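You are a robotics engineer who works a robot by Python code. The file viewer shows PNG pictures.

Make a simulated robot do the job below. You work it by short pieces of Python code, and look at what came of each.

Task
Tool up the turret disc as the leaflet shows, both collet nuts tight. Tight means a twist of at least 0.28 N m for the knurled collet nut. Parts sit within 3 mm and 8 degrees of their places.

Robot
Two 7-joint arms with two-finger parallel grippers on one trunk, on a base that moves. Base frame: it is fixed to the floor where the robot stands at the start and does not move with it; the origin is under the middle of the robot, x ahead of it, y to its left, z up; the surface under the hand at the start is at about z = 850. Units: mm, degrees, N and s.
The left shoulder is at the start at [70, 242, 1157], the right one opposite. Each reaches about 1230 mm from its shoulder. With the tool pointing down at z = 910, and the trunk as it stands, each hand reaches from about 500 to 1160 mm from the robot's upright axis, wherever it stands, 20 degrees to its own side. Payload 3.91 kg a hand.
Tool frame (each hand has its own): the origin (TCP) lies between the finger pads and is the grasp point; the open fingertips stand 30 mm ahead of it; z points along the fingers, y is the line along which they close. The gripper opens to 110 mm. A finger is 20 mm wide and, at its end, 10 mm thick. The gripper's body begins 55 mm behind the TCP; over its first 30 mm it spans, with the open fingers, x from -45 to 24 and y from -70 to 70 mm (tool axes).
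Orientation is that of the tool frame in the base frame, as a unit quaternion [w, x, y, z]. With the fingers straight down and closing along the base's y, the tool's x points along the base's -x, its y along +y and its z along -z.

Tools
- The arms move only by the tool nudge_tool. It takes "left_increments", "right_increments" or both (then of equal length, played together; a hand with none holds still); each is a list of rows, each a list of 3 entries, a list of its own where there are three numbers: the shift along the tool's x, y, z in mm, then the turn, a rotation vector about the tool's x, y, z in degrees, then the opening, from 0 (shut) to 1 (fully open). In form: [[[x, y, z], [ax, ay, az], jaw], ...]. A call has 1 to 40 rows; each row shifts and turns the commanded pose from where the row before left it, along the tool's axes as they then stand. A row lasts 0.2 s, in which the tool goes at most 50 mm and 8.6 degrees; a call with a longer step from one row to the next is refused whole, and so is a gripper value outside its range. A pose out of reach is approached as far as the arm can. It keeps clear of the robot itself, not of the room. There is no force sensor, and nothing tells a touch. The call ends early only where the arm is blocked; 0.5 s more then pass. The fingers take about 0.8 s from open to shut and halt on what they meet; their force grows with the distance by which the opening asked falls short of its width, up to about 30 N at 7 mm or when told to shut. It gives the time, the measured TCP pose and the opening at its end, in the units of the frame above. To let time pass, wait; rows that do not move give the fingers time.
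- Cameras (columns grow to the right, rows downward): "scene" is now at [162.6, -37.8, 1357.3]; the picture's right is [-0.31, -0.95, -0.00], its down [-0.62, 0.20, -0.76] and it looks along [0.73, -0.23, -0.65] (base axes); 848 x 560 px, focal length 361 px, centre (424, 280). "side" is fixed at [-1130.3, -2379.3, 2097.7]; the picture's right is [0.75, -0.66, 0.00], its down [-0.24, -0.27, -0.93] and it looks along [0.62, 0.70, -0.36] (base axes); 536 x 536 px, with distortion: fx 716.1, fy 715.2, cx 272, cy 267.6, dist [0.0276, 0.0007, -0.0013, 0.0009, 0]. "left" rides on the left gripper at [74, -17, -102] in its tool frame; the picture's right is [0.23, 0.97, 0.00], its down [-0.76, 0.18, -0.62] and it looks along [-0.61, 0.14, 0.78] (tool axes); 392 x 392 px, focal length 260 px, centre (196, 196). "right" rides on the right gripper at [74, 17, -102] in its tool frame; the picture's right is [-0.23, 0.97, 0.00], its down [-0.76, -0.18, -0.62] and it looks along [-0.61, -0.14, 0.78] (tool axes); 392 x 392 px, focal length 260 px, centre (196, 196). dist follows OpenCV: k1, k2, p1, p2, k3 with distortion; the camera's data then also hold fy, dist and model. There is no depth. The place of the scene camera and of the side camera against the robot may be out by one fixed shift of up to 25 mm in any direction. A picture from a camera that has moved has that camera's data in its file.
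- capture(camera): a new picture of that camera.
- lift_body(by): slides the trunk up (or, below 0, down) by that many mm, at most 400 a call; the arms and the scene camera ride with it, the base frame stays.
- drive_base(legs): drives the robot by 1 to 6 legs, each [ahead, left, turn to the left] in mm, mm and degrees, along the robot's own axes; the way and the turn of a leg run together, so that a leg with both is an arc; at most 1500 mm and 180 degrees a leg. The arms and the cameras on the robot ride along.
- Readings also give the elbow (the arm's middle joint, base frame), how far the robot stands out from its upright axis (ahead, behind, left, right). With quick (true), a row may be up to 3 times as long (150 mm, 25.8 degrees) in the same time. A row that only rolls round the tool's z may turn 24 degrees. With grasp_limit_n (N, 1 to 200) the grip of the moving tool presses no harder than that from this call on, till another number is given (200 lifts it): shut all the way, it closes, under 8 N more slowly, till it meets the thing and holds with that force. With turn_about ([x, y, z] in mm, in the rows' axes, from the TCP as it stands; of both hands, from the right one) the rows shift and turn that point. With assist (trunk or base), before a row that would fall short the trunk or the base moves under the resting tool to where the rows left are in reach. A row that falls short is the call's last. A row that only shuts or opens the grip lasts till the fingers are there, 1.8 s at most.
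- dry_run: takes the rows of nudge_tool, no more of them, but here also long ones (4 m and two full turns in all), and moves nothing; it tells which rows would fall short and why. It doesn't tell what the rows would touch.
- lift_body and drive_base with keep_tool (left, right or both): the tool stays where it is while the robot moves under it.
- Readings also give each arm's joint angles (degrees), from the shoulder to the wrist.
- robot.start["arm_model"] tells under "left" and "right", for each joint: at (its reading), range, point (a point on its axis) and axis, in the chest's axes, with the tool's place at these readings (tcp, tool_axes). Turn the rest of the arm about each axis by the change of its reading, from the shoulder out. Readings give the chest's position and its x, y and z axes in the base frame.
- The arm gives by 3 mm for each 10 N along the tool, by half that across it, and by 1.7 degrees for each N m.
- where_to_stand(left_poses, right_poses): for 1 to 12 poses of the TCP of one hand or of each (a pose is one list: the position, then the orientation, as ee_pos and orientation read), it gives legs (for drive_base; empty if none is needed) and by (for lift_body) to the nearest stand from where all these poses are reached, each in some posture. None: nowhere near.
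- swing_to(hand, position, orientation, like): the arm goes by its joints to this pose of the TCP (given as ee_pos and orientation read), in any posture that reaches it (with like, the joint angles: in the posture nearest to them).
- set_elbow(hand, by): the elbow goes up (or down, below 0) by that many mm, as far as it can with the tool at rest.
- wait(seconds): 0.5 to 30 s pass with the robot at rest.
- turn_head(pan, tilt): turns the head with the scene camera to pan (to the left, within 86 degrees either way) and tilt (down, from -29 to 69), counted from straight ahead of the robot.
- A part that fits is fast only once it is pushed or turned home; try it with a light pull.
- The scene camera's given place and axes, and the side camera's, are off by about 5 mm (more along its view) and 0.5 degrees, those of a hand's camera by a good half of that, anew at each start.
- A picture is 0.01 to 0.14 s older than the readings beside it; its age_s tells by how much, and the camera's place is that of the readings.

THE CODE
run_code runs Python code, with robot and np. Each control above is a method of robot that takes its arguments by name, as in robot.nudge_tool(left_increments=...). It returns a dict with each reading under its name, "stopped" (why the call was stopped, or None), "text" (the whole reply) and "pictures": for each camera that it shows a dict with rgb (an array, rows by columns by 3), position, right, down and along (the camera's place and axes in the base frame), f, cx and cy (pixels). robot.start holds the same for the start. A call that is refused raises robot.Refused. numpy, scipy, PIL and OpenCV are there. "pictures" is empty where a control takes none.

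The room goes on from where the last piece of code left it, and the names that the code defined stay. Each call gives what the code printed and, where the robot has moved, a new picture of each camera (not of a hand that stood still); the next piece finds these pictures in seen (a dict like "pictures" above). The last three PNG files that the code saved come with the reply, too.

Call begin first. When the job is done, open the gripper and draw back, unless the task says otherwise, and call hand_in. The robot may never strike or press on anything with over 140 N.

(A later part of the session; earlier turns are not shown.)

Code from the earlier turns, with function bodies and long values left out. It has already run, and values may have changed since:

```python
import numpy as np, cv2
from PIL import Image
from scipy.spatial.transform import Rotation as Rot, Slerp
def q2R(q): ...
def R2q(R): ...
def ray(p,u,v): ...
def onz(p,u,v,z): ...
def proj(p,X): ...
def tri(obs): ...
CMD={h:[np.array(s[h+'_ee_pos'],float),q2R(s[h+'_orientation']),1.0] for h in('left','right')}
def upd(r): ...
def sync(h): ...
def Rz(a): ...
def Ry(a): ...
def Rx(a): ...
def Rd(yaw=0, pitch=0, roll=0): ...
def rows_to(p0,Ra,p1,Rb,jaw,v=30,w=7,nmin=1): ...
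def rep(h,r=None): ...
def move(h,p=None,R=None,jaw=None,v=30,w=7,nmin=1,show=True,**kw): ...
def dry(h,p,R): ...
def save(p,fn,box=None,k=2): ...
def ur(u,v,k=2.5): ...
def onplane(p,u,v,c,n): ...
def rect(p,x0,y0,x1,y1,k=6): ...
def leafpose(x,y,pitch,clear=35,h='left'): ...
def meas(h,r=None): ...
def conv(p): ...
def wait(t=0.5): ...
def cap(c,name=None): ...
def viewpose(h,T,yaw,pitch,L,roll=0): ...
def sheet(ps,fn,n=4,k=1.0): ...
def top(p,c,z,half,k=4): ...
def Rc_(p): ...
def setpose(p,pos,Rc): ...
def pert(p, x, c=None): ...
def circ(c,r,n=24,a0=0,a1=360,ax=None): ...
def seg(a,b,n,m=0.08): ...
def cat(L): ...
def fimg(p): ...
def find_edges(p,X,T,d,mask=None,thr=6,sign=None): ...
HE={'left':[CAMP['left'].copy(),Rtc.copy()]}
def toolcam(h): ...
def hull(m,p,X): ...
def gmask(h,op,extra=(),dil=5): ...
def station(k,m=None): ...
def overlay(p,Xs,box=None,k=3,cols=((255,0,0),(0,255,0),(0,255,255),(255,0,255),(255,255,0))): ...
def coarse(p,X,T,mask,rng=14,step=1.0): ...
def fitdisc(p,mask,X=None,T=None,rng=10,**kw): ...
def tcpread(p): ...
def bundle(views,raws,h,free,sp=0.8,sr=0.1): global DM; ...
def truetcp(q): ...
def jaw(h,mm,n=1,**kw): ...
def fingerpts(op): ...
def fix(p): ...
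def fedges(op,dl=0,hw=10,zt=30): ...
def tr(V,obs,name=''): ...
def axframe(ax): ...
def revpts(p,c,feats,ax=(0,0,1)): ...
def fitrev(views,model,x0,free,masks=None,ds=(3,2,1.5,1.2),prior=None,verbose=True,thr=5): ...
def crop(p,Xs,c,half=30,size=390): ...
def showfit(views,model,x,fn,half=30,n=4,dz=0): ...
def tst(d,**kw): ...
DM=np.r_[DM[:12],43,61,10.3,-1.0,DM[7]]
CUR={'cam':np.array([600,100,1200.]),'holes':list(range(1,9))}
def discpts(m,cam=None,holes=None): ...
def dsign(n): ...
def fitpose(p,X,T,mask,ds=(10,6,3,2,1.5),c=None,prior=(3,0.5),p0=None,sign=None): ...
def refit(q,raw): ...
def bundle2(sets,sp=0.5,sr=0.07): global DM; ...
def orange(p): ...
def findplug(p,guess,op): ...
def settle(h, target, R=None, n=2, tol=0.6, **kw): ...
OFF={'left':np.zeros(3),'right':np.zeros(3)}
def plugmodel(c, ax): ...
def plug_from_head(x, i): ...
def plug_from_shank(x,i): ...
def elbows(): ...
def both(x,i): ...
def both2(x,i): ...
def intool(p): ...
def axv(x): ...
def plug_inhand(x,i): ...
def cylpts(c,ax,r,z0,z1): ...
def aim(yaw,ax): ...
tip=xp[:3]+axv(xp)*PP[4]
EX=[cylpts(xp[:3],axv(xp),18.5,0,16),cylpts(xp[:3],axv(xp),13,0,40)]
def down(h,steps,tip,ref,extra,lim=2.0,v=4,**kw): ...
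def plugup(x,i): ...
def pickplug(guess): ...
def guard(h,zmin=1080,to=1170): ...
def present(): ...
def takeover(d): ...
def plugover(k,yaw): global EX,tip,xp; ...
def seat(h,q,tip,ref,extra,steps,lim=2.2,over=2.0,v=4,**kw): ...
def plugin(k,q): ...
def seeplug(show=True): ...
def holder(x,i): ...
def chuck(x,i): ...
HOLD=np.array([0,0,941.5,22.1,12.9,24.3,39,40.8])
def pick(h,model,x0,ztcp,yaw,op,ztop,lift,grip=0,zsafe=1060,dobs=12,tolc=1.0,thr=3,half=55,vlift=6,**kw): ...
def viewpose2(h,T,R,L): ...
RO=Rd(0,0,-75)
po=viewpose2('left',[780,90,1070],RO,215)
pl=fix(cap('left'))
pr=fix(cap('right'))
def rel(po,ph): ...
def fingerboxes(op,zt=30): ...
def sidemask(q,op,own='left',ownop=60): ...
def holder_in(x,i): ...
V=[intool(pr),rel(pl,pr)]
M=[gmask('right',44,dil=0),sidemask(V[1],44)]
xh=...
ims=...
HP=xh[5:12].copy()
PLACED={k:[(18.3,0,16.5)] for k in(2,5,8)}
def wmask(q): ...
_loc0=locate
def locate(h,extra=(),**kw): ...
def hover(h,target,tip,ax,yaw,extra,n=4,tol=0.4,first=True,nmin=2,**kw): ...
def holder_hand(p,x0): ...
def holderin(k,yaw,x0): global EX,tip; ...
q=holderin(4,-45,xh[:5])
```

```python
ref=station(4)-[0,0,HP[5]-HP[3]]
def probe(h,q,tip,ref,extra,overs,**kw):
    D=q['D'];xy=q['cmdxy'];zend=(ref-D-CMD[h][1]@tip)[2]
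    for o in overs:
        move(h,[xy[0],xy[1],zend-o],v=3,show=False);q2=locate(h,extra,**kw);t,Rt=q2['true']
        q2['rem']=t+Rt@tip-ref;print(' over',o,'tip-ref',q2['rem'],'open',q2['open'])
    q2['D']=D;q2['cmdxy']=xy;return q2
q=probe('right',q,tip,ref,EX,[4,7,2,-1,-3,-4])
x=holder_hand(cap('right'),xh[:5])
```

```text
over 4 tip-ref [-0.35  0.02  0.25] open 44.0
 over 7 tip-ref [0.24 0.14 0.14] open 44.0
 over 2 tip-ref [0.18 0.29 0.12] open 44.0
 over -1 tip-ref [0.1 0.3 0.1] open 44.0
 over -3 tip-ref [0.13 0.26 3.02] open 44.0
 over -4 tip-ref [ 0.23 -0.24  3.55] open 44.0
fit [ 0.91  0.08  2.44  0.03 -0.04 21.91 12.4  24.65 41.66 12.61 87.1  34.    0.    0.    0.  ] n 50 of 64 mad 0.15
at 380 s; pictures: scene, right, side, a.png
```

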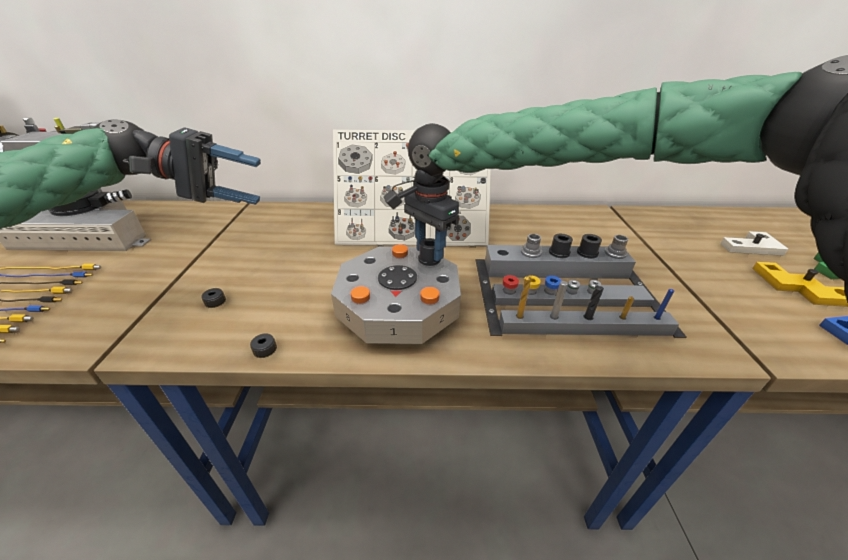

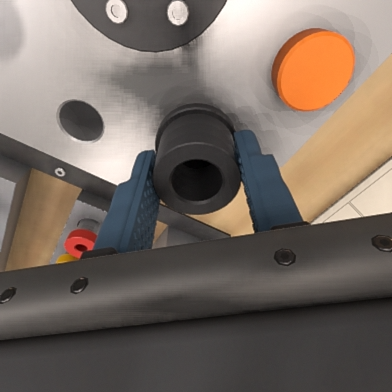

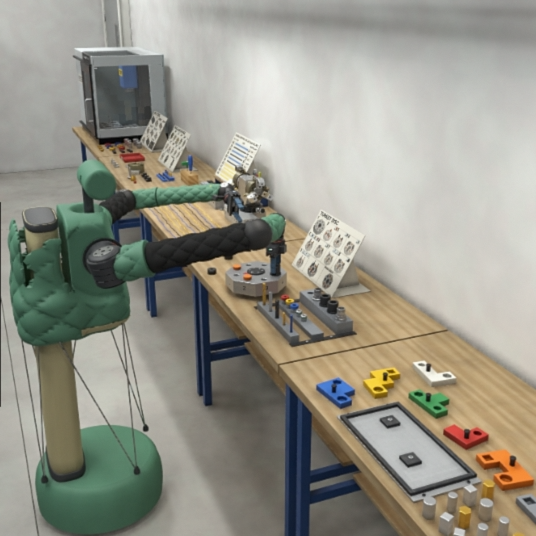

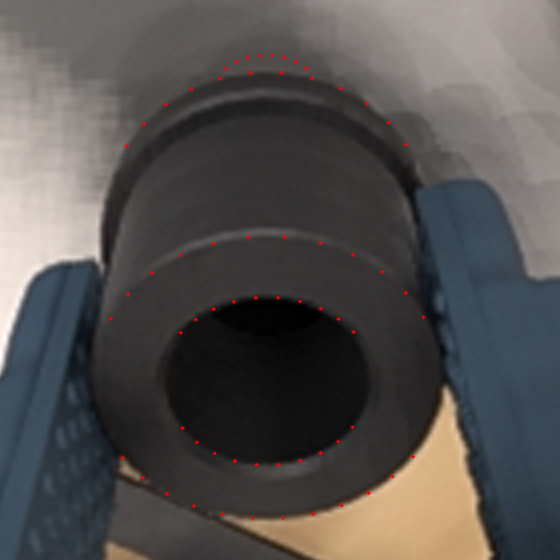

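```python
def release(k,op,parts,up=70):
    jaw('right',op,show=False);move('right',CMD['right'][0]+[0,0,up],v=12,show=False)
    if k in CUR['holes']: CUR['holes'].remove(k)
    PLACED.setdefault(k,[]).extend(parts)
    move('right',np.r_[CMD['right'][0][:2],max(1100,CMD['right'][0][2])],show=False)
q=probe('right',q,tip,ref,EX,[0,2])
release(4,58,[(25,0,8),(22.3,0,42)])
HOLD[2]=942
g=pick('right',holder,np.r_[905.6,-270.7,HOLD[2:]],945.5,-90,60,941.5,75,zsafe=1100)
if g is not None:
    move('right',np.r_[CMD['right'][0][:2],1105],show=False)
    q=holderin(6,20,xh[:5])
```

```text
over 0 tip-ref [ 0.37 -0.53  0.12] open 44.0
 over 2 tip-ref [ 0.39 -0.55  0.04] open 44.0
 part [ 905.66 -271.62] tcp-part [0.12 0.82 0.78]
 gripped at [ 905.74 -270.66  946.19] open 43.9
 lift lag -3.0 open 43.9
 lift lag -1.5 open 43.9
fit [-0.89  0.12  3.71 -0.15 -0.08 21.91 12.4  24.65 41.66 12.61 87.1  34.    0.    0.    0.  ] n 60 of 64 mad 0.12
 tip err [ 1.33  0.56 -1.62] tilt [-0.01 -0.3  -0.46] (78, 0.3) read-true [0.31 0.29 0.48]
 tip err [0.12 0.3  1.25] tilt [-0.12  0.31  0.05] (78, 0.24) read-true [ 0.6   0.43 -0.15]
 tip err [0.09 0.44 0.76] tilt [-0.11  0.31  0.06] (78, 0.22) read-true [ 0.68  0.46 -0.12]
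 tip err [0.26 0.56 0.3 ] tilt [-0.1   0.28  0.09] (77, 0.21) read-true [-0.23 -0.31 -0.44]
 tip err [ 0.59 -0.37 -0.18] tilt [-0.08  0.26  0.11] (75, 0.25) read-true [ 0.68 -0.42 -0.09]
 tip-ref [-0.78  1.   43.5 ] give [-0.78  1.    0.13] open 43.9 (76, 0.28)
 tip-ref [-0.33  0.21 38.98] give [-0.33  0.21 -0.39] open 43.9 (76, 0.31)
 tip-ref [-0.24 -0.17 29.15] give [-0.24 -0.17 -0.22] open 43.9 (75, 0.29)
 tip-ref [-0.38 -0.06 17.72] give [-0.38 -0.06  0.35] open 43.9 (72, 0.28)
 tip-ref [-0.96 -0.11  6.36] give [-0.96 -0.11  0.99] open 43.9 (70, 0.32)
 tip-ref [-1.09  0.07  2.2 ] give [-1.09  0.07  1.2 ] open 43.9 (67, 0.45)
 tip-ref [-0.46 -0.02  0.17] give [-0.46 -0.02  2.17] open 43.9 (61, 0.26)
at 411 s; pictures: scene, right, side, a.png, b.png
```

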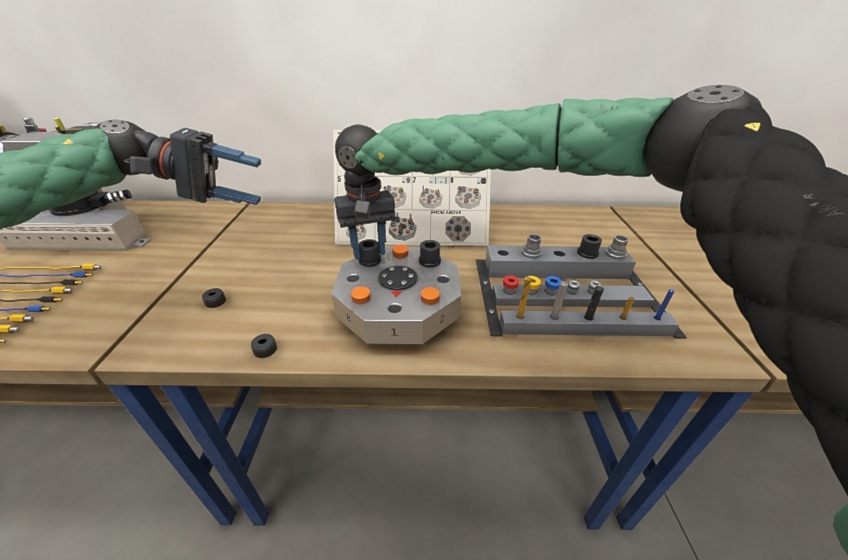

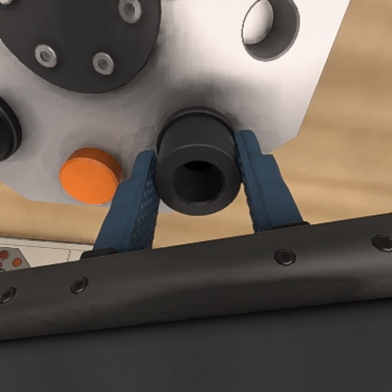

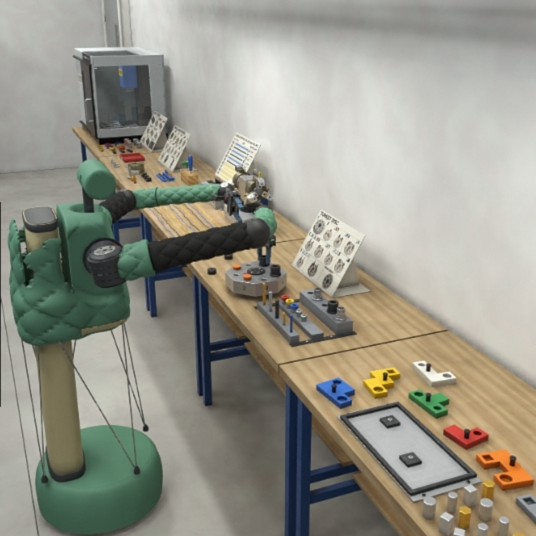

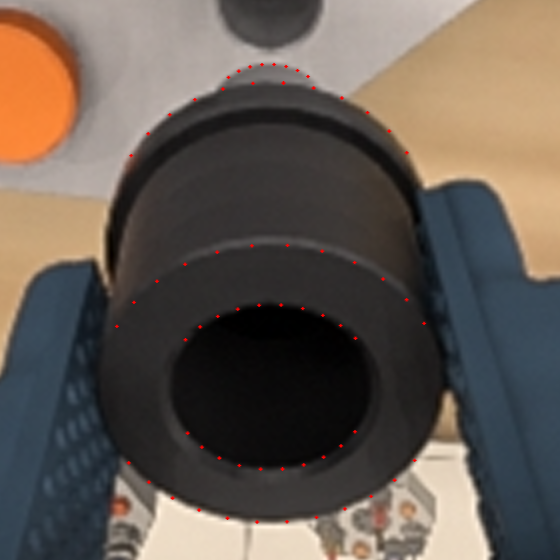

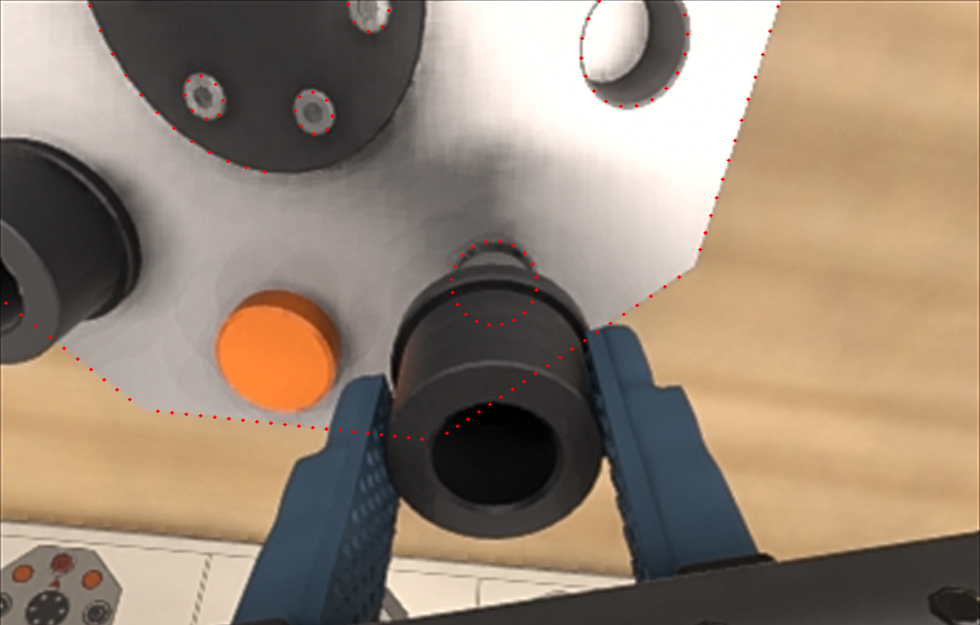

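```python
release(6,58,[(25,0,8),(22.3,0,42)]);print(elbows());guard('right',1230,1300)
g=pick('right',holder,np.r_[905.6,-338.5,HOLD[2:]],945.5,-90,60,941.5,75,zsafe=1100)
if g is not None:
    move('right',np.r_[CMD['right'][0][:2],1110],show=False)
    move('right',[800,20,1110],show=False)
    q=holderin(1,-180,xh[:5]);print(elbows())
```

```text
[array([ 323.35,  777.  , 1125.7 ]), array([ 578.75, -275.27, 1311.5 ])]
 part [ 905.6  -338.45] tcp-part [-1.18 -0.52 -0.01]
 part [ 906.57 -338.65] tcp-part [-0.2  -0.75 -0.23]
 gripped at [ 905.55 -339.64  944.51] open 43.7
 lift lag -1.7 open 43.7
 lift lag 3.5 open 43.7
fit [ 1.08  0.14  2.37 -0.29 -0.16 21.91 12.4  24.65 41.66 12.61 87.1  34.    0.    0.    0.  ] n 57 of 64 mad 0.22
 tip err [-1.1   3.43  1.85] tilt [ 0.02 -0.09 -0.15] (81, 0.16) read-true [ 0.01 -0.17  0.1 ]
 tip err [ 0.4 -0.8 -0. ] tilt [ 0.08 -0.06 -0.19] (79, 0.12) read-true [-0.44  0.58  0.1 ]
 tip err [ 0.47  0.26 -0.04] tilt [ 0.04 -0.05 -0.09] (78, 0.12) read-true [-0.21 -0.67 -0.09]
 tip err [ 0.47  0.37 -0.08] tilt [ 0.05 -0.05 -0.1 ] (78, 0.14) read-true [-0.18 -0.84 -0.1 ]
 tip err [ 0.37  0.35 -0.08] tilt [ 0.05 -0.05 -0.1 ] (78, 0.08) read-true [-0.17 -0.84 -0.05]
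 tip-ref [ 0.25  0.26 43.17] give [ 0.25  0.26 -0.24] open 43.7 (76, 0.16)
 tip-ref [ 0.4   0.31 38.51] give [ 0.4   0.31 -0.9 ] open 43.7 (75, 0.17)
 tip-ref [ 0.74  0.31 29.44] give [0.74 0.31 0.03] open 43.7 (69, 0.22)
 tip-ref [ 0.84  0.27 16.54] give [ 0.84  0.27 -0.87] open 43.7 (64, 0.2)
 tip-ref [ 0.76 -0.14  4.65] give [ 0.76 -0.14 -0.77] open 43.7 (55, 0.22)
 tip-ref [ 0.78 -0.16  0.71] give [ 0.78 -0.16 -0.29] open 43.7 (56, 0.25)
 tip-ref [ 0.38 -0.08  0.64] give [ 0.38 -0.08  2.64] open 43.7 (56, 0.27)
[array([ 320.78,  778.02, 1126.9 ]), array([ 523.72, -309.88, 1421.4 ])]
at 446 s; pictures: scene, right, side, a.png, b.png
```

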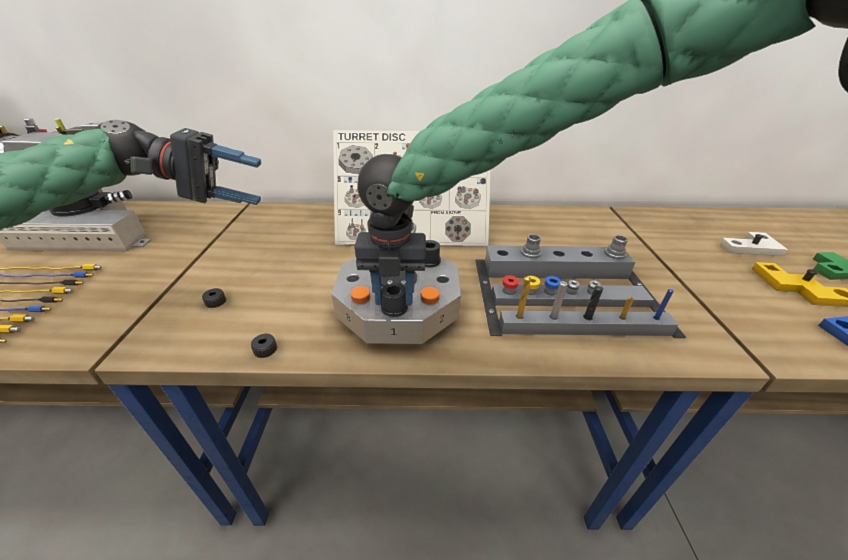

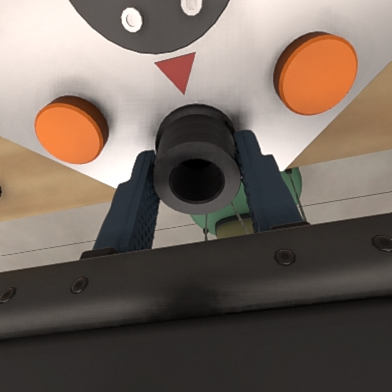

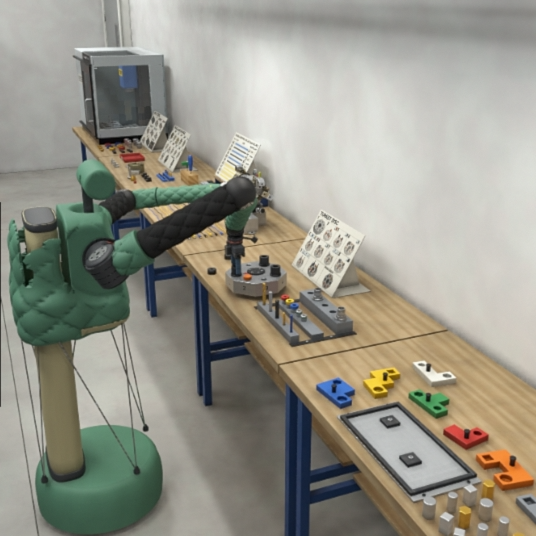

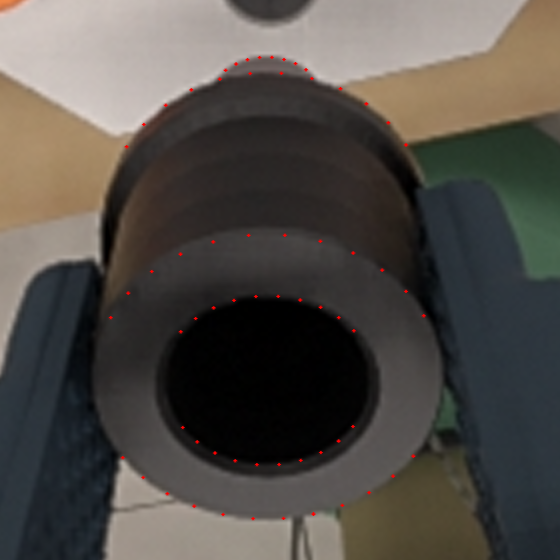

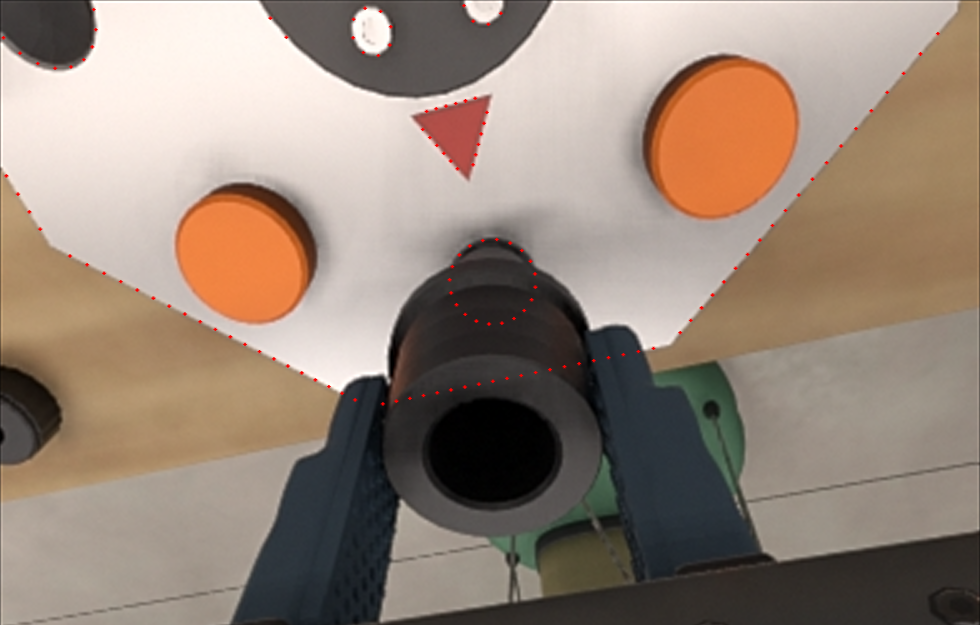

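```python
release(1,58,[(25,0,8),(22.3,0,42)])
def chuck2(x,i):
    cx,cy,zt=x[:3]
    return [cx,cy,zt],[('ring',15,-0.5,95,265,16),('ring',14.8,0,-70,70,10),('ring',12.15,0,0,360,24),('sil',15,-14,15,-2,5),('ring',24.3,-37.5,-80,80,14)],(0,0,1)
g=pick('right',chuck2,[905.6,-202.8,944.1],951.5,-90,50,944,75,zsafe=1100,half=50)
def showleft(zp,L=215,yaw=0):
    # the right hand's load, zp below its TCP, in front of the left camera
    move('right',np.r_[CMD['right'][0][:2],max(1110,CMD['right'][0][2])],show=False)
    move('right',[780,90,1070+zp],Rd(yaw),show=False)
    po=viewpose2('left',[780,90,1070],RO,L)
    move('left',po+[0,40,5],RO,show=False);move('left',po,show=False)
    wait(0.7);pl=fix(cap('left'));pr=fix(cap('right'))
    return pl,pr
if g is not None:
    pl,pr=showleft(60)
    sheet([overlay(pr,[],(125,75,275,225),5),overlay(pl,[],(105,20,255,170),5)],'b.png',2)
```

```text
part [ 907.23 -203.4 ] tcp-part [-1.85  0.16  2.33]
 part [ 906.31 -203.82] tcp-part [-0.73 -0.34  0.87]
 gripped at [ 905.62 -203.39  952.8 ] open 30.8
 lift lag -2.4 open 30.8
 lift lag -0.5 open 30.8
at 471 s; pictures: scene, right, left, side, a.png, b.png
```

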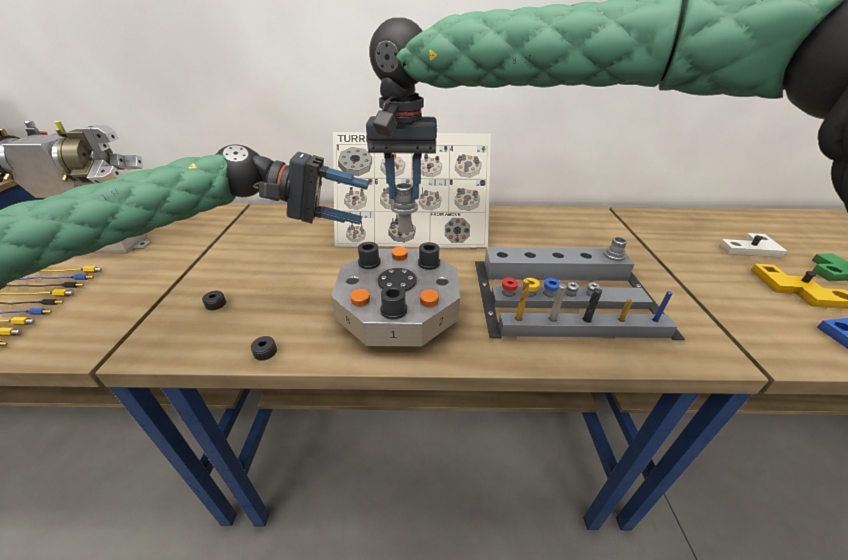

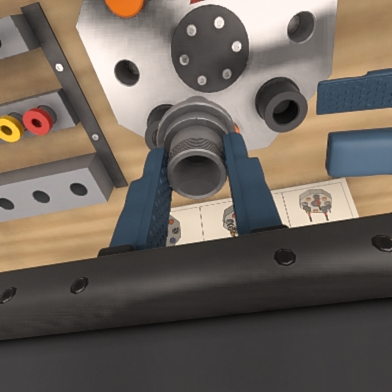

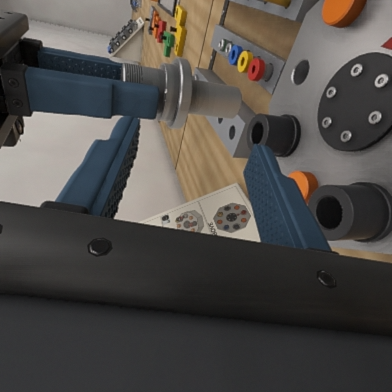

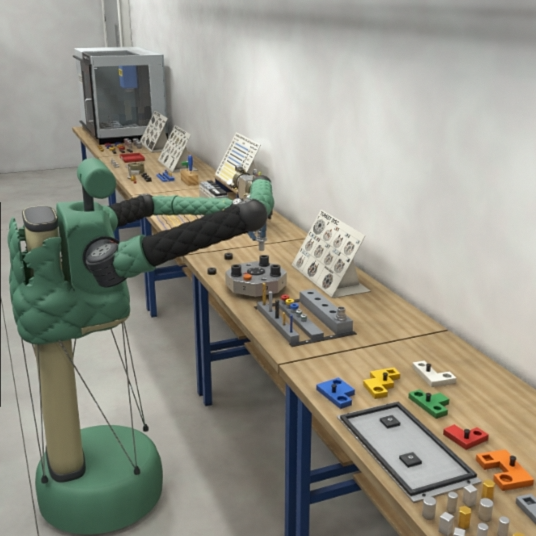

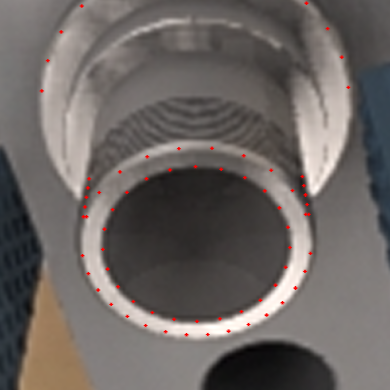

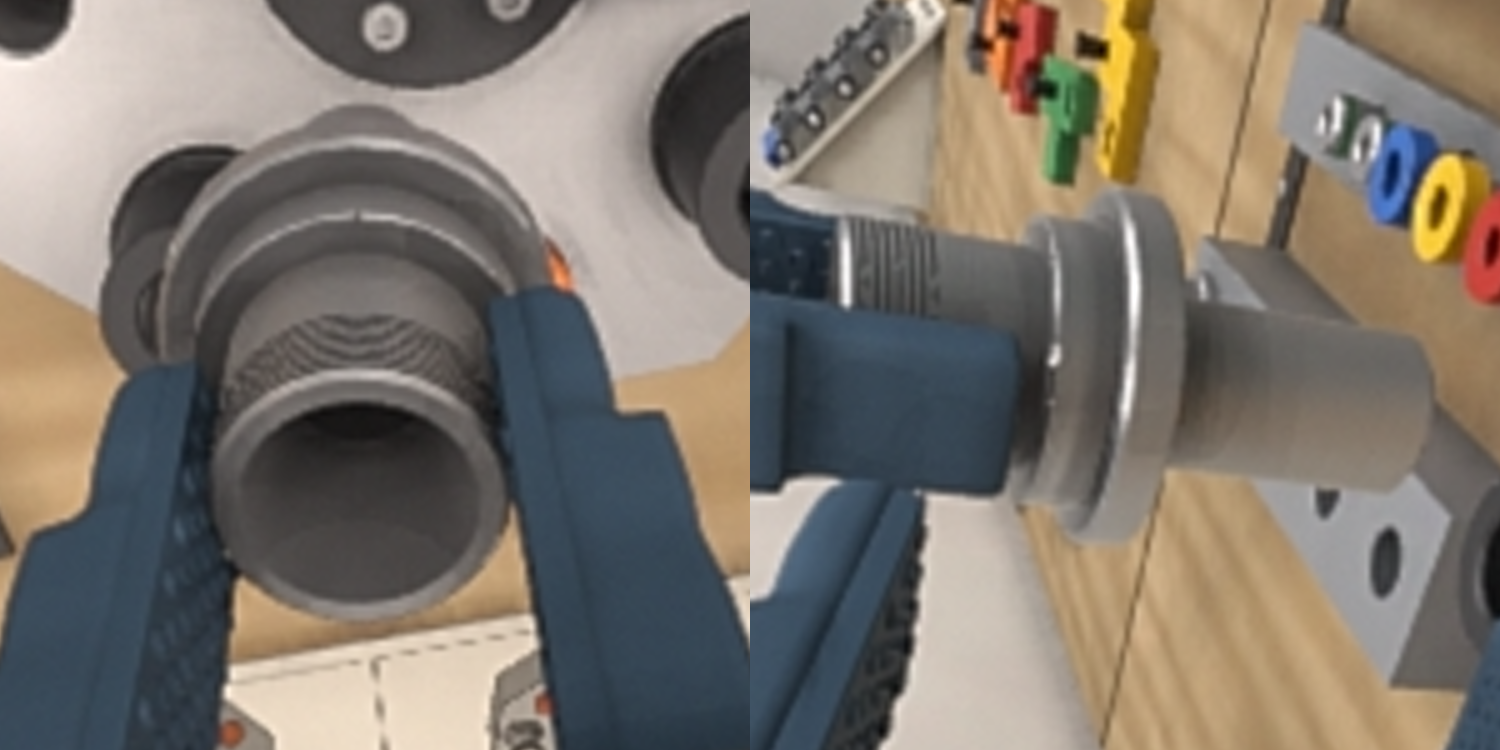

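```python
def chuck_in(x,i):
    R,rb,Rf,hb,rs,L,hf,R2,h2=x[5:14];c=x[:3]+(x[14:17] if i==1 else 0)
    if i==0: ft=[('ring',R-0.8,0.3,130,230,10),('ring',rb,0,-70,70,14),('ring',rb,0,130,230,8),('ring',Rf,hb-0.5,-55,55,12),('ring',R2,hf,-50,50,10),('ring',rs,L-2,-35,35,8)]
    else: ft=[('sil',R,2,R,h2-3,8),('sil',Rf,hf+0.5,Rf,hb-0.5,3),('ring',Rf,hb-0.5,-70,70,12),('sil',rs,hb+8,rs,L-3,10),('ring',rs-0.5,L-1,-60,60,8),('sil',R2,h2+1,R2,hf-3,3)]
    return c,ft,axv(x)
V=[intool(pr),rel(pl,pr)];M=[gmask('right',31,dil=0),sidemask(V[1],31)]
xc=fitrev(V,chuck_in,[0.6,0,8.5,0,0,15.7,12.3,24.65,44,12.6,89.4,36,19.5,28,0,0,0],[0,1,2,3,4,5,6,7,8,9,10,11,12,14,15,16],M,prior=[1,.3,1,1,.3,1,1,.3,2,.3,2,1,1,.5,.5,.5],ds=(4,3,2,1.5,1.2),thr=3)
ims=[overlay(v,[revpts(v,*chuck_in(xc,i))[0]],b,5) for i,(v,b) in enumerate(zip(V,[(130,85,270,225),(110,20,250,160)]))];sheet(ims,'c.png',2)
```

```text
fit [ 0.53 -0.04  8.27  0.1   0.16 15.65 12.34 24.67 44.48 12.24 90.1  35.58 19.71 28.    0.38 -0.37  0.95] n 114 of 130 mad 0.21
at 471 s; pictures: c.png
```

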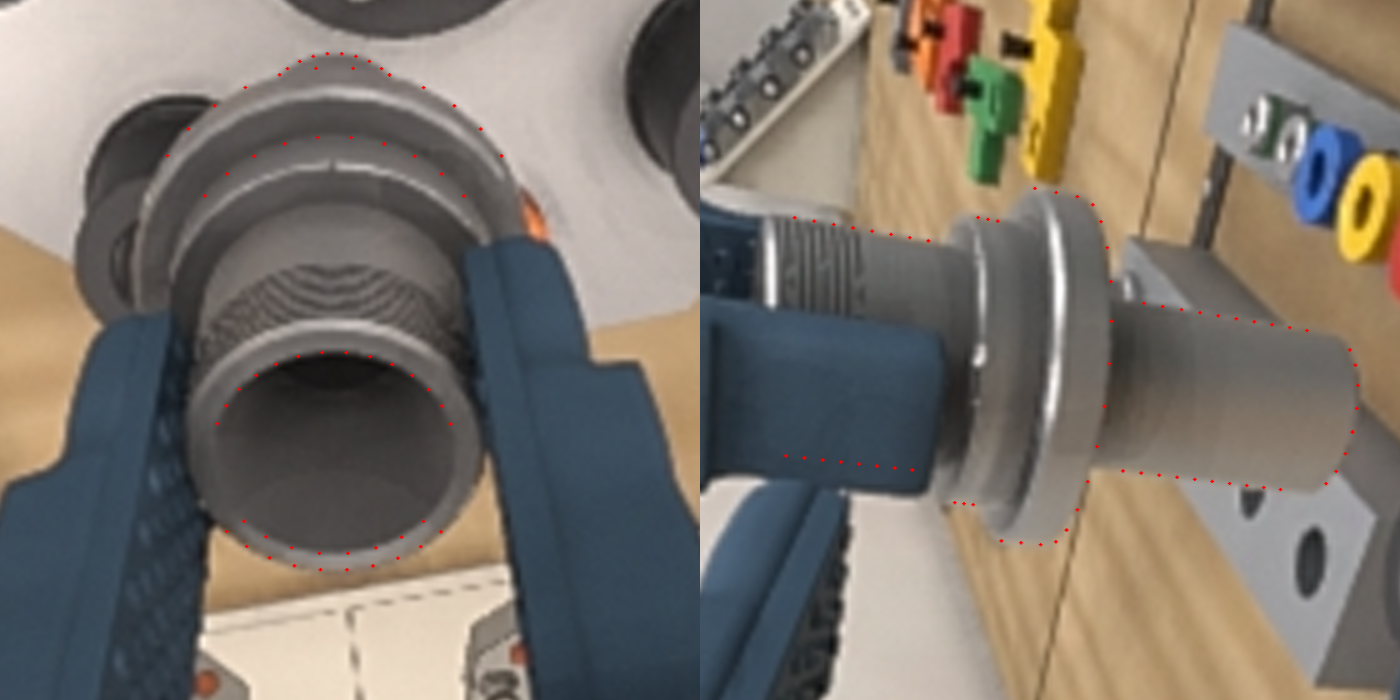

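```python
CP=xc[5:14].copy()
def chuck_hand(p,x0):
    tc=intool(p)
    x=fitrev([tc],chuck_in,np.r_[x0,CP,0,0,0],range(5),[gmask('right',31,dil=0)],prior=[1,.3,1,.7,.3],ds=(3,2,1.5,1.2),thr=3)
    Image.fromarray(overlay(tc,[revpts(tc,*chuck_in(x,0))[0]],(130,85,270,225),4)).save('a.png');return x
def chuckin(k,yaw,x0):
    global tip,EX
    move('right',station(k)+[0,0,185],Rd(yaw),show=False)
    x=chuck_hand(cap('right'),x0);ax=axv(x);tip=x[:3]+ax*CP[5]
    EX=[cylpts(x[:3],ax,25,35,45),cylpts(x[:3],ax,20,27,36),cylpts(x[:3],ax,16,0,30),cylpts(x[:3],ax,13,0,90)]
    q=hover('right',station(k)+[0,0,4],tip,ax,yaw,EX)
    Image.fromarray(overlay(q,[q['X']],(0,0,392,250),2.5)).save('b.png')
    q=seat('right',q,tip,station(k)-[0,0,CP[5]-CP[3]],EX,[6,4,10,12,12],lim=3)
    return q
move('left',[780,380,1130],show=False)
q=chuckin(3,-90,xc[:5])
```

```text
fit [ 0.53 -0.05  8.4  -0.01  0.14 15.65 12.34 24.67 44.48 12.24 90.1  35.58 19.71 28.    0.    0.    0.  ] n 56 of 62 mad 0.14
 tip err [-1.07  0.69 -1.43] tilt [-0.23  0.18 -0.41] (45, 0.12) read-true [ 0.83  0.16 -0.76]
 tip err [-0.65 -0.25  0.22] tilt [-0.21  0.16 -0.4 ] (47, 0.16) read-true [ 0.79 -0.29  0.08]
 tip err [-0.54 -0.25  0.28] tilt [-0.21  0.15 -0.26] (46, 0.12) read-true [ 0.66 -0.2  -0.03]
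 tip err [-0.49  0.92 -0.68] tilt [-0.23  0.17 -0.28] (48, 0.22) read-true [-0.31 -0.31  0.72]
 tip err [ 0.69  0.3  -0.57] tilt [-0.21  0.2  -0.3 ] (45, 0.21) read-true [0.41 0.58 0.61]
 tip-ref [ 0.88 -0.48 43.31] give [ 0.88 -0.48 -0.11] open 30.8 (42, 0.14)
 tip-ref [-0.05 -0.51 39.29] give [-0.05 -0.51 -0.13] open 30.8 (42, 0.26)
 tip-ref [-0.04 -0.51 30.71] give [-0.04 -0.51  1.29] open 30.8 (38, 0.22)
 tip-ref [-0.24 -0.25 18.14] give [-0.24 -0.25  0.72] open 30.8 (33, 0.16)
 tip-ref [-0.17 -0.15  6.  ] give [-0.17 -0.15  0.59] open 30.8 (31, 0.25)
 tip-ref [-0.18 -0.31  2.2 ] give [-0.18 -0.31  1.2 ] open 30.8 (28, 0.2)
 tip-ref [-0.04 -0.12 -0.51] give [-0.04 -0.12  1.49] open 30.8 (30, 0.24)
at 485 s; pictures: scene, right, left, side, a.png, b.png
```

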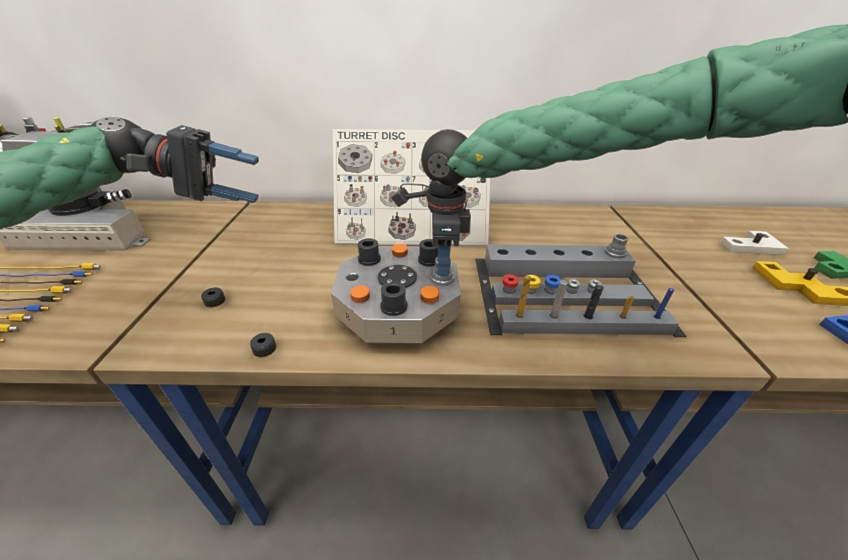

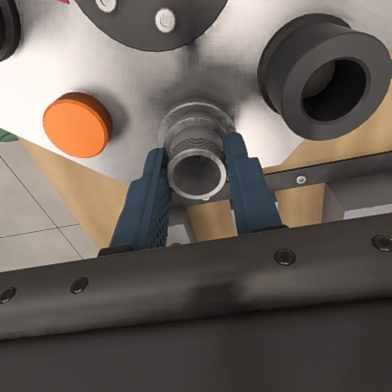

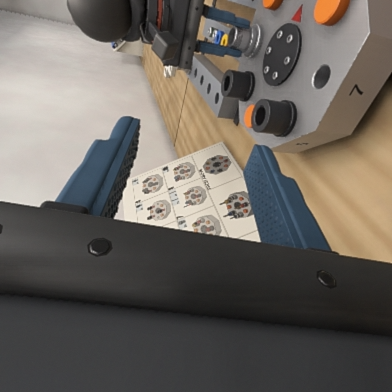

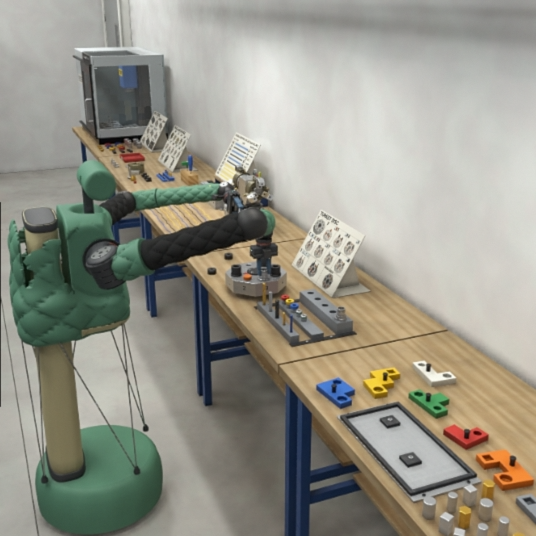

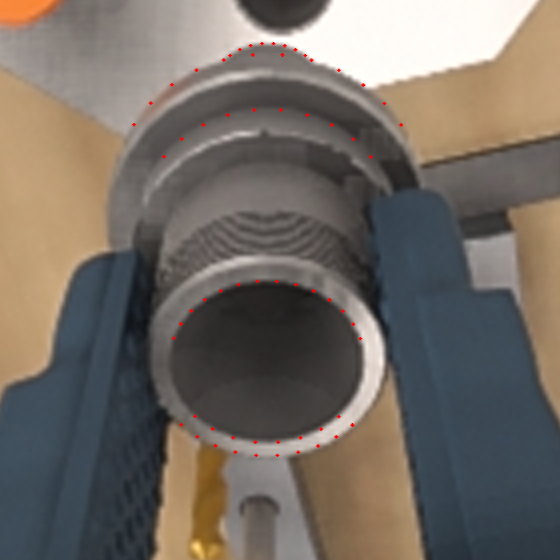

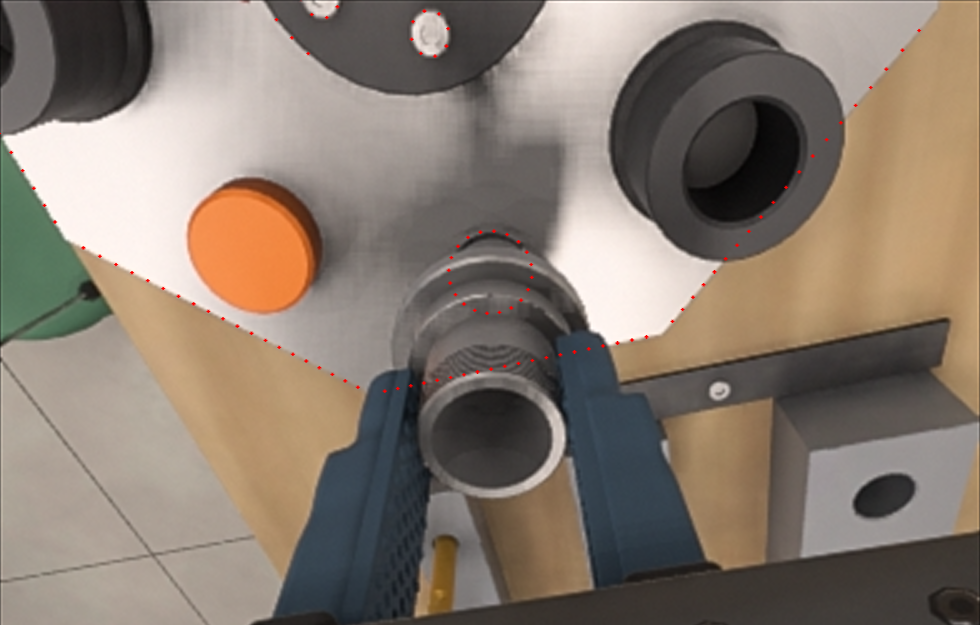

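```python
ref=station(3)-[0,0,CP[5]-CP[3]]
q=probe('right',q,tip,ref,EX,[4,7,2,0])
def yawof(R): return np.degrees(np.arctan2(-R[1,0],-R[0,0]))
def twist(h,da,piv,extra,w=4,**kw):
    # turn by da (about base z) round the vertical through the tool point piv
    p0,Ra,_=CMD[h];Rb=Rz(da)@Ra
    move(h,p0+Ra@piv-Rb@piv,Rb,w=w,show=False);q=locate(h,extra,**kw)
    lag=Rot.from_matrix(q['true'][1]@CMD[h][1].T).as_rotvec(degrees=True);rl=Rot.from_matrix(q['T'][1]@CMD[h][1].T).as_rotvec(degrees=True)
    print(' yaw %.1f'%yawof(CMD[h][1]),'lag',lag,'read',rl,'z',round(q['true'][0][2],2),q['open']);return q
ims=[]
for da in(0,-4,-6,-10,10,10):
    q2=twist('right',da,tip,EX);ims.append(overlay(q2,[],(140,85,260,205),3.3))
sheet(ims,'a.png',3)
q=probe('right',q,tip,ref,EX,[-2,-4,0,2])
```

```text
over 4 tip-ref [-0.19  0.   -0.67] open 30.8
 over 7 tip-ref [-0.23  0.04 -0.78] open 30.8
 over 2 tip-ref [-0.23 -0.15 -0.77] open 30.8
 over 0 tip-ref [-0.31 -0.37  0.41] open 30.8
 yaw -90.0 lag [-0.46 -0.05 -0.4 ] read [-0.46 -0.04 -0.4 ] z 981.95 30.8
 yaw -94.0 lag [-0.2  -0.19 -0.22] read [-0.21 -0.16 -0.19] z 982.86 30.8
 yaw -100.0 lag [-0.31  0.06 -0.11] read [-0.3   0.06 -0.08] z 983.01 30.8
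 yaw -110.0 lag [-0.02 -0.02 -0.33] read [ 0.01 -0.03 -0.32] z 981.38 30.8
 yaw -100.0 lag [-0.34  0.03 -0.12] read [-0.33  0.   -0.11] z 982.23 30.8
 yaw -90.0 lag [-0.18  0.27 -0.57] read [-0.18  0.27 -0.57] z 982.4 30.8
 over -2 tip-ref [0.06 0.01 2.27] open 30.8
 over -4 tip-ref [-0.   -0.04  4.6 ] open 30.8
 over 0 tip-ref [ 0.04 -0.07  1.28] open 30.8
 over 2 tip-ref [ 0.15 -0.07 -0.77] open 30.8
at 494 s; pictures: scene, side, a.png
```

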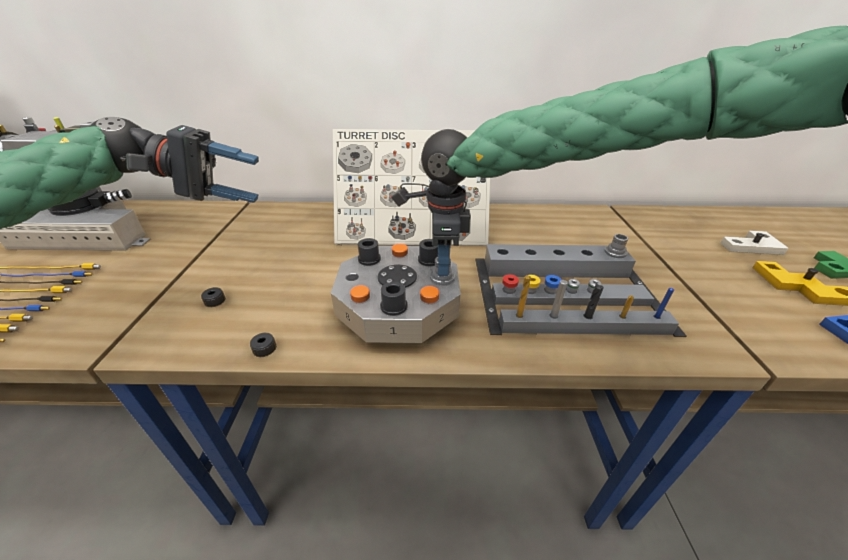

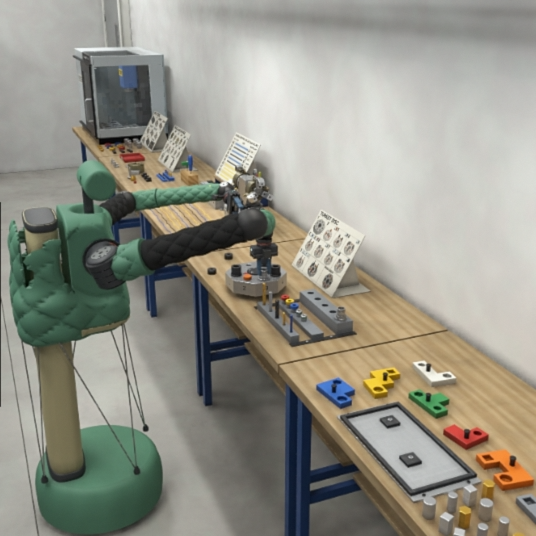

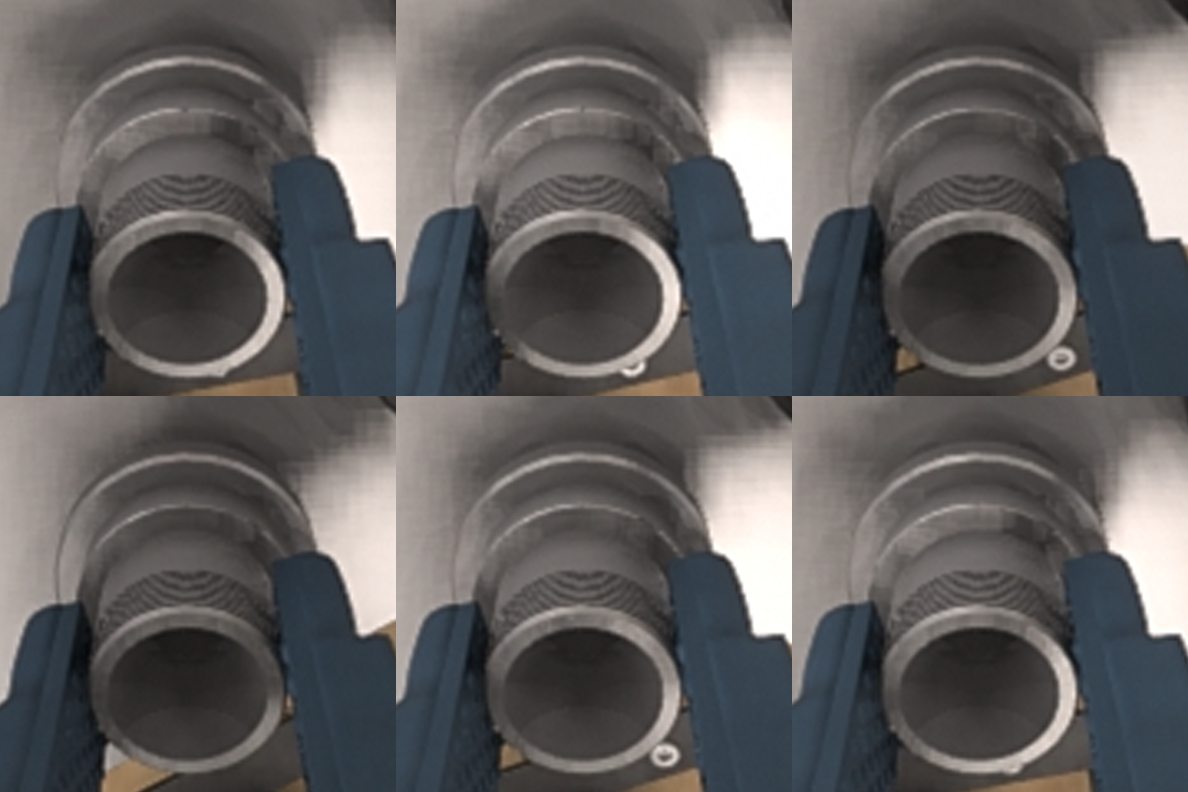

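```python
CH=[(25,0,9),(20,0,17),(16,0,45)]
release(3,44,list(CH))
g=pick('right',chuck2,[905.6,-406.4,944.1],951.5,-90,50,944,75,zsafe=1100,half=50)
if g is not None:
    move('right',np.r_[CMD['right'][0][:2],1120],show=False)
    move('left',[780,480,1130],show=False)
    q=chuckin(7,0,xc[:5]);print(elbows())
```

```text
part [ 905.79 -407.35] tcp-part [-0.52 -0.63 -0.84]
 gripped at [ 905.02 -408.01  950.4 ] open 30.7
 lift lag -1.7 open 30.7
 lift lag 1.0 open 30.7
fit [ 0.87  0.03  6.05  0.2   0.07 15.65 12.34 24.67 44.48 12.24 90.1  35.58 19.71 28.    0.    0.    0.  ] n 58 of 62 mad 0.25
 tip err [1.06 2.23 0.9 ] tilt [-0.18 -0.05 -0.27] (119, 0.15) read-true [0.15 0.54 0.08]
 tip err [-0.34 -0.33 -0.38] tilt [-0.18 -0.02 -0.27] (114, 0.17) read-true [0.29 0.34 0.54]
 tip err [-0.19 -0.07  0.57] tilt [-0.2  -0.09 -0.22] (115, 0.16) read-true [ 0.1   1.01 -0.37]
 tip-ref [-0.45 -0.05 44.26] give [-0.45 -0.05  0.37] open 30.7 (112, 0.21)
 tip-ref [-0.05 -0.17 39.79] give [-0.05 -0.17 -0.09] open 30.7 (111, 0.19)
 tip-ref [-0.05 -0.29 29.58] give [-0.05 -0.29 -0.3 ] open 30.7 (110, 0.21)
 tip-ref [-0.06 -0.22 18.49] give [-0.06 -0.22  0.61] open 30.7 (108, 0.21)
 tip-ref [-0.34 -0.22  6.29] give [-0.34 -0.22  0.41] open 30.7 (106, 0.2)
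 tip-ref [-0.14 -0.19  2.15] give [-0.14 -0.19  1.15] open 30.7 (102, 0.25)
 tip-ref [-0.12 -0.33 -0.61] give [-0.12 -0.33  1.39] open 30.7 (99, 0.24)
[array([ 293.64,  790.78, 1123.3 ]), array([ 584.08, -267.41, 1286.7 ])]
at 529 s; pictures: scene, right, left, side, a.png, b.png
```

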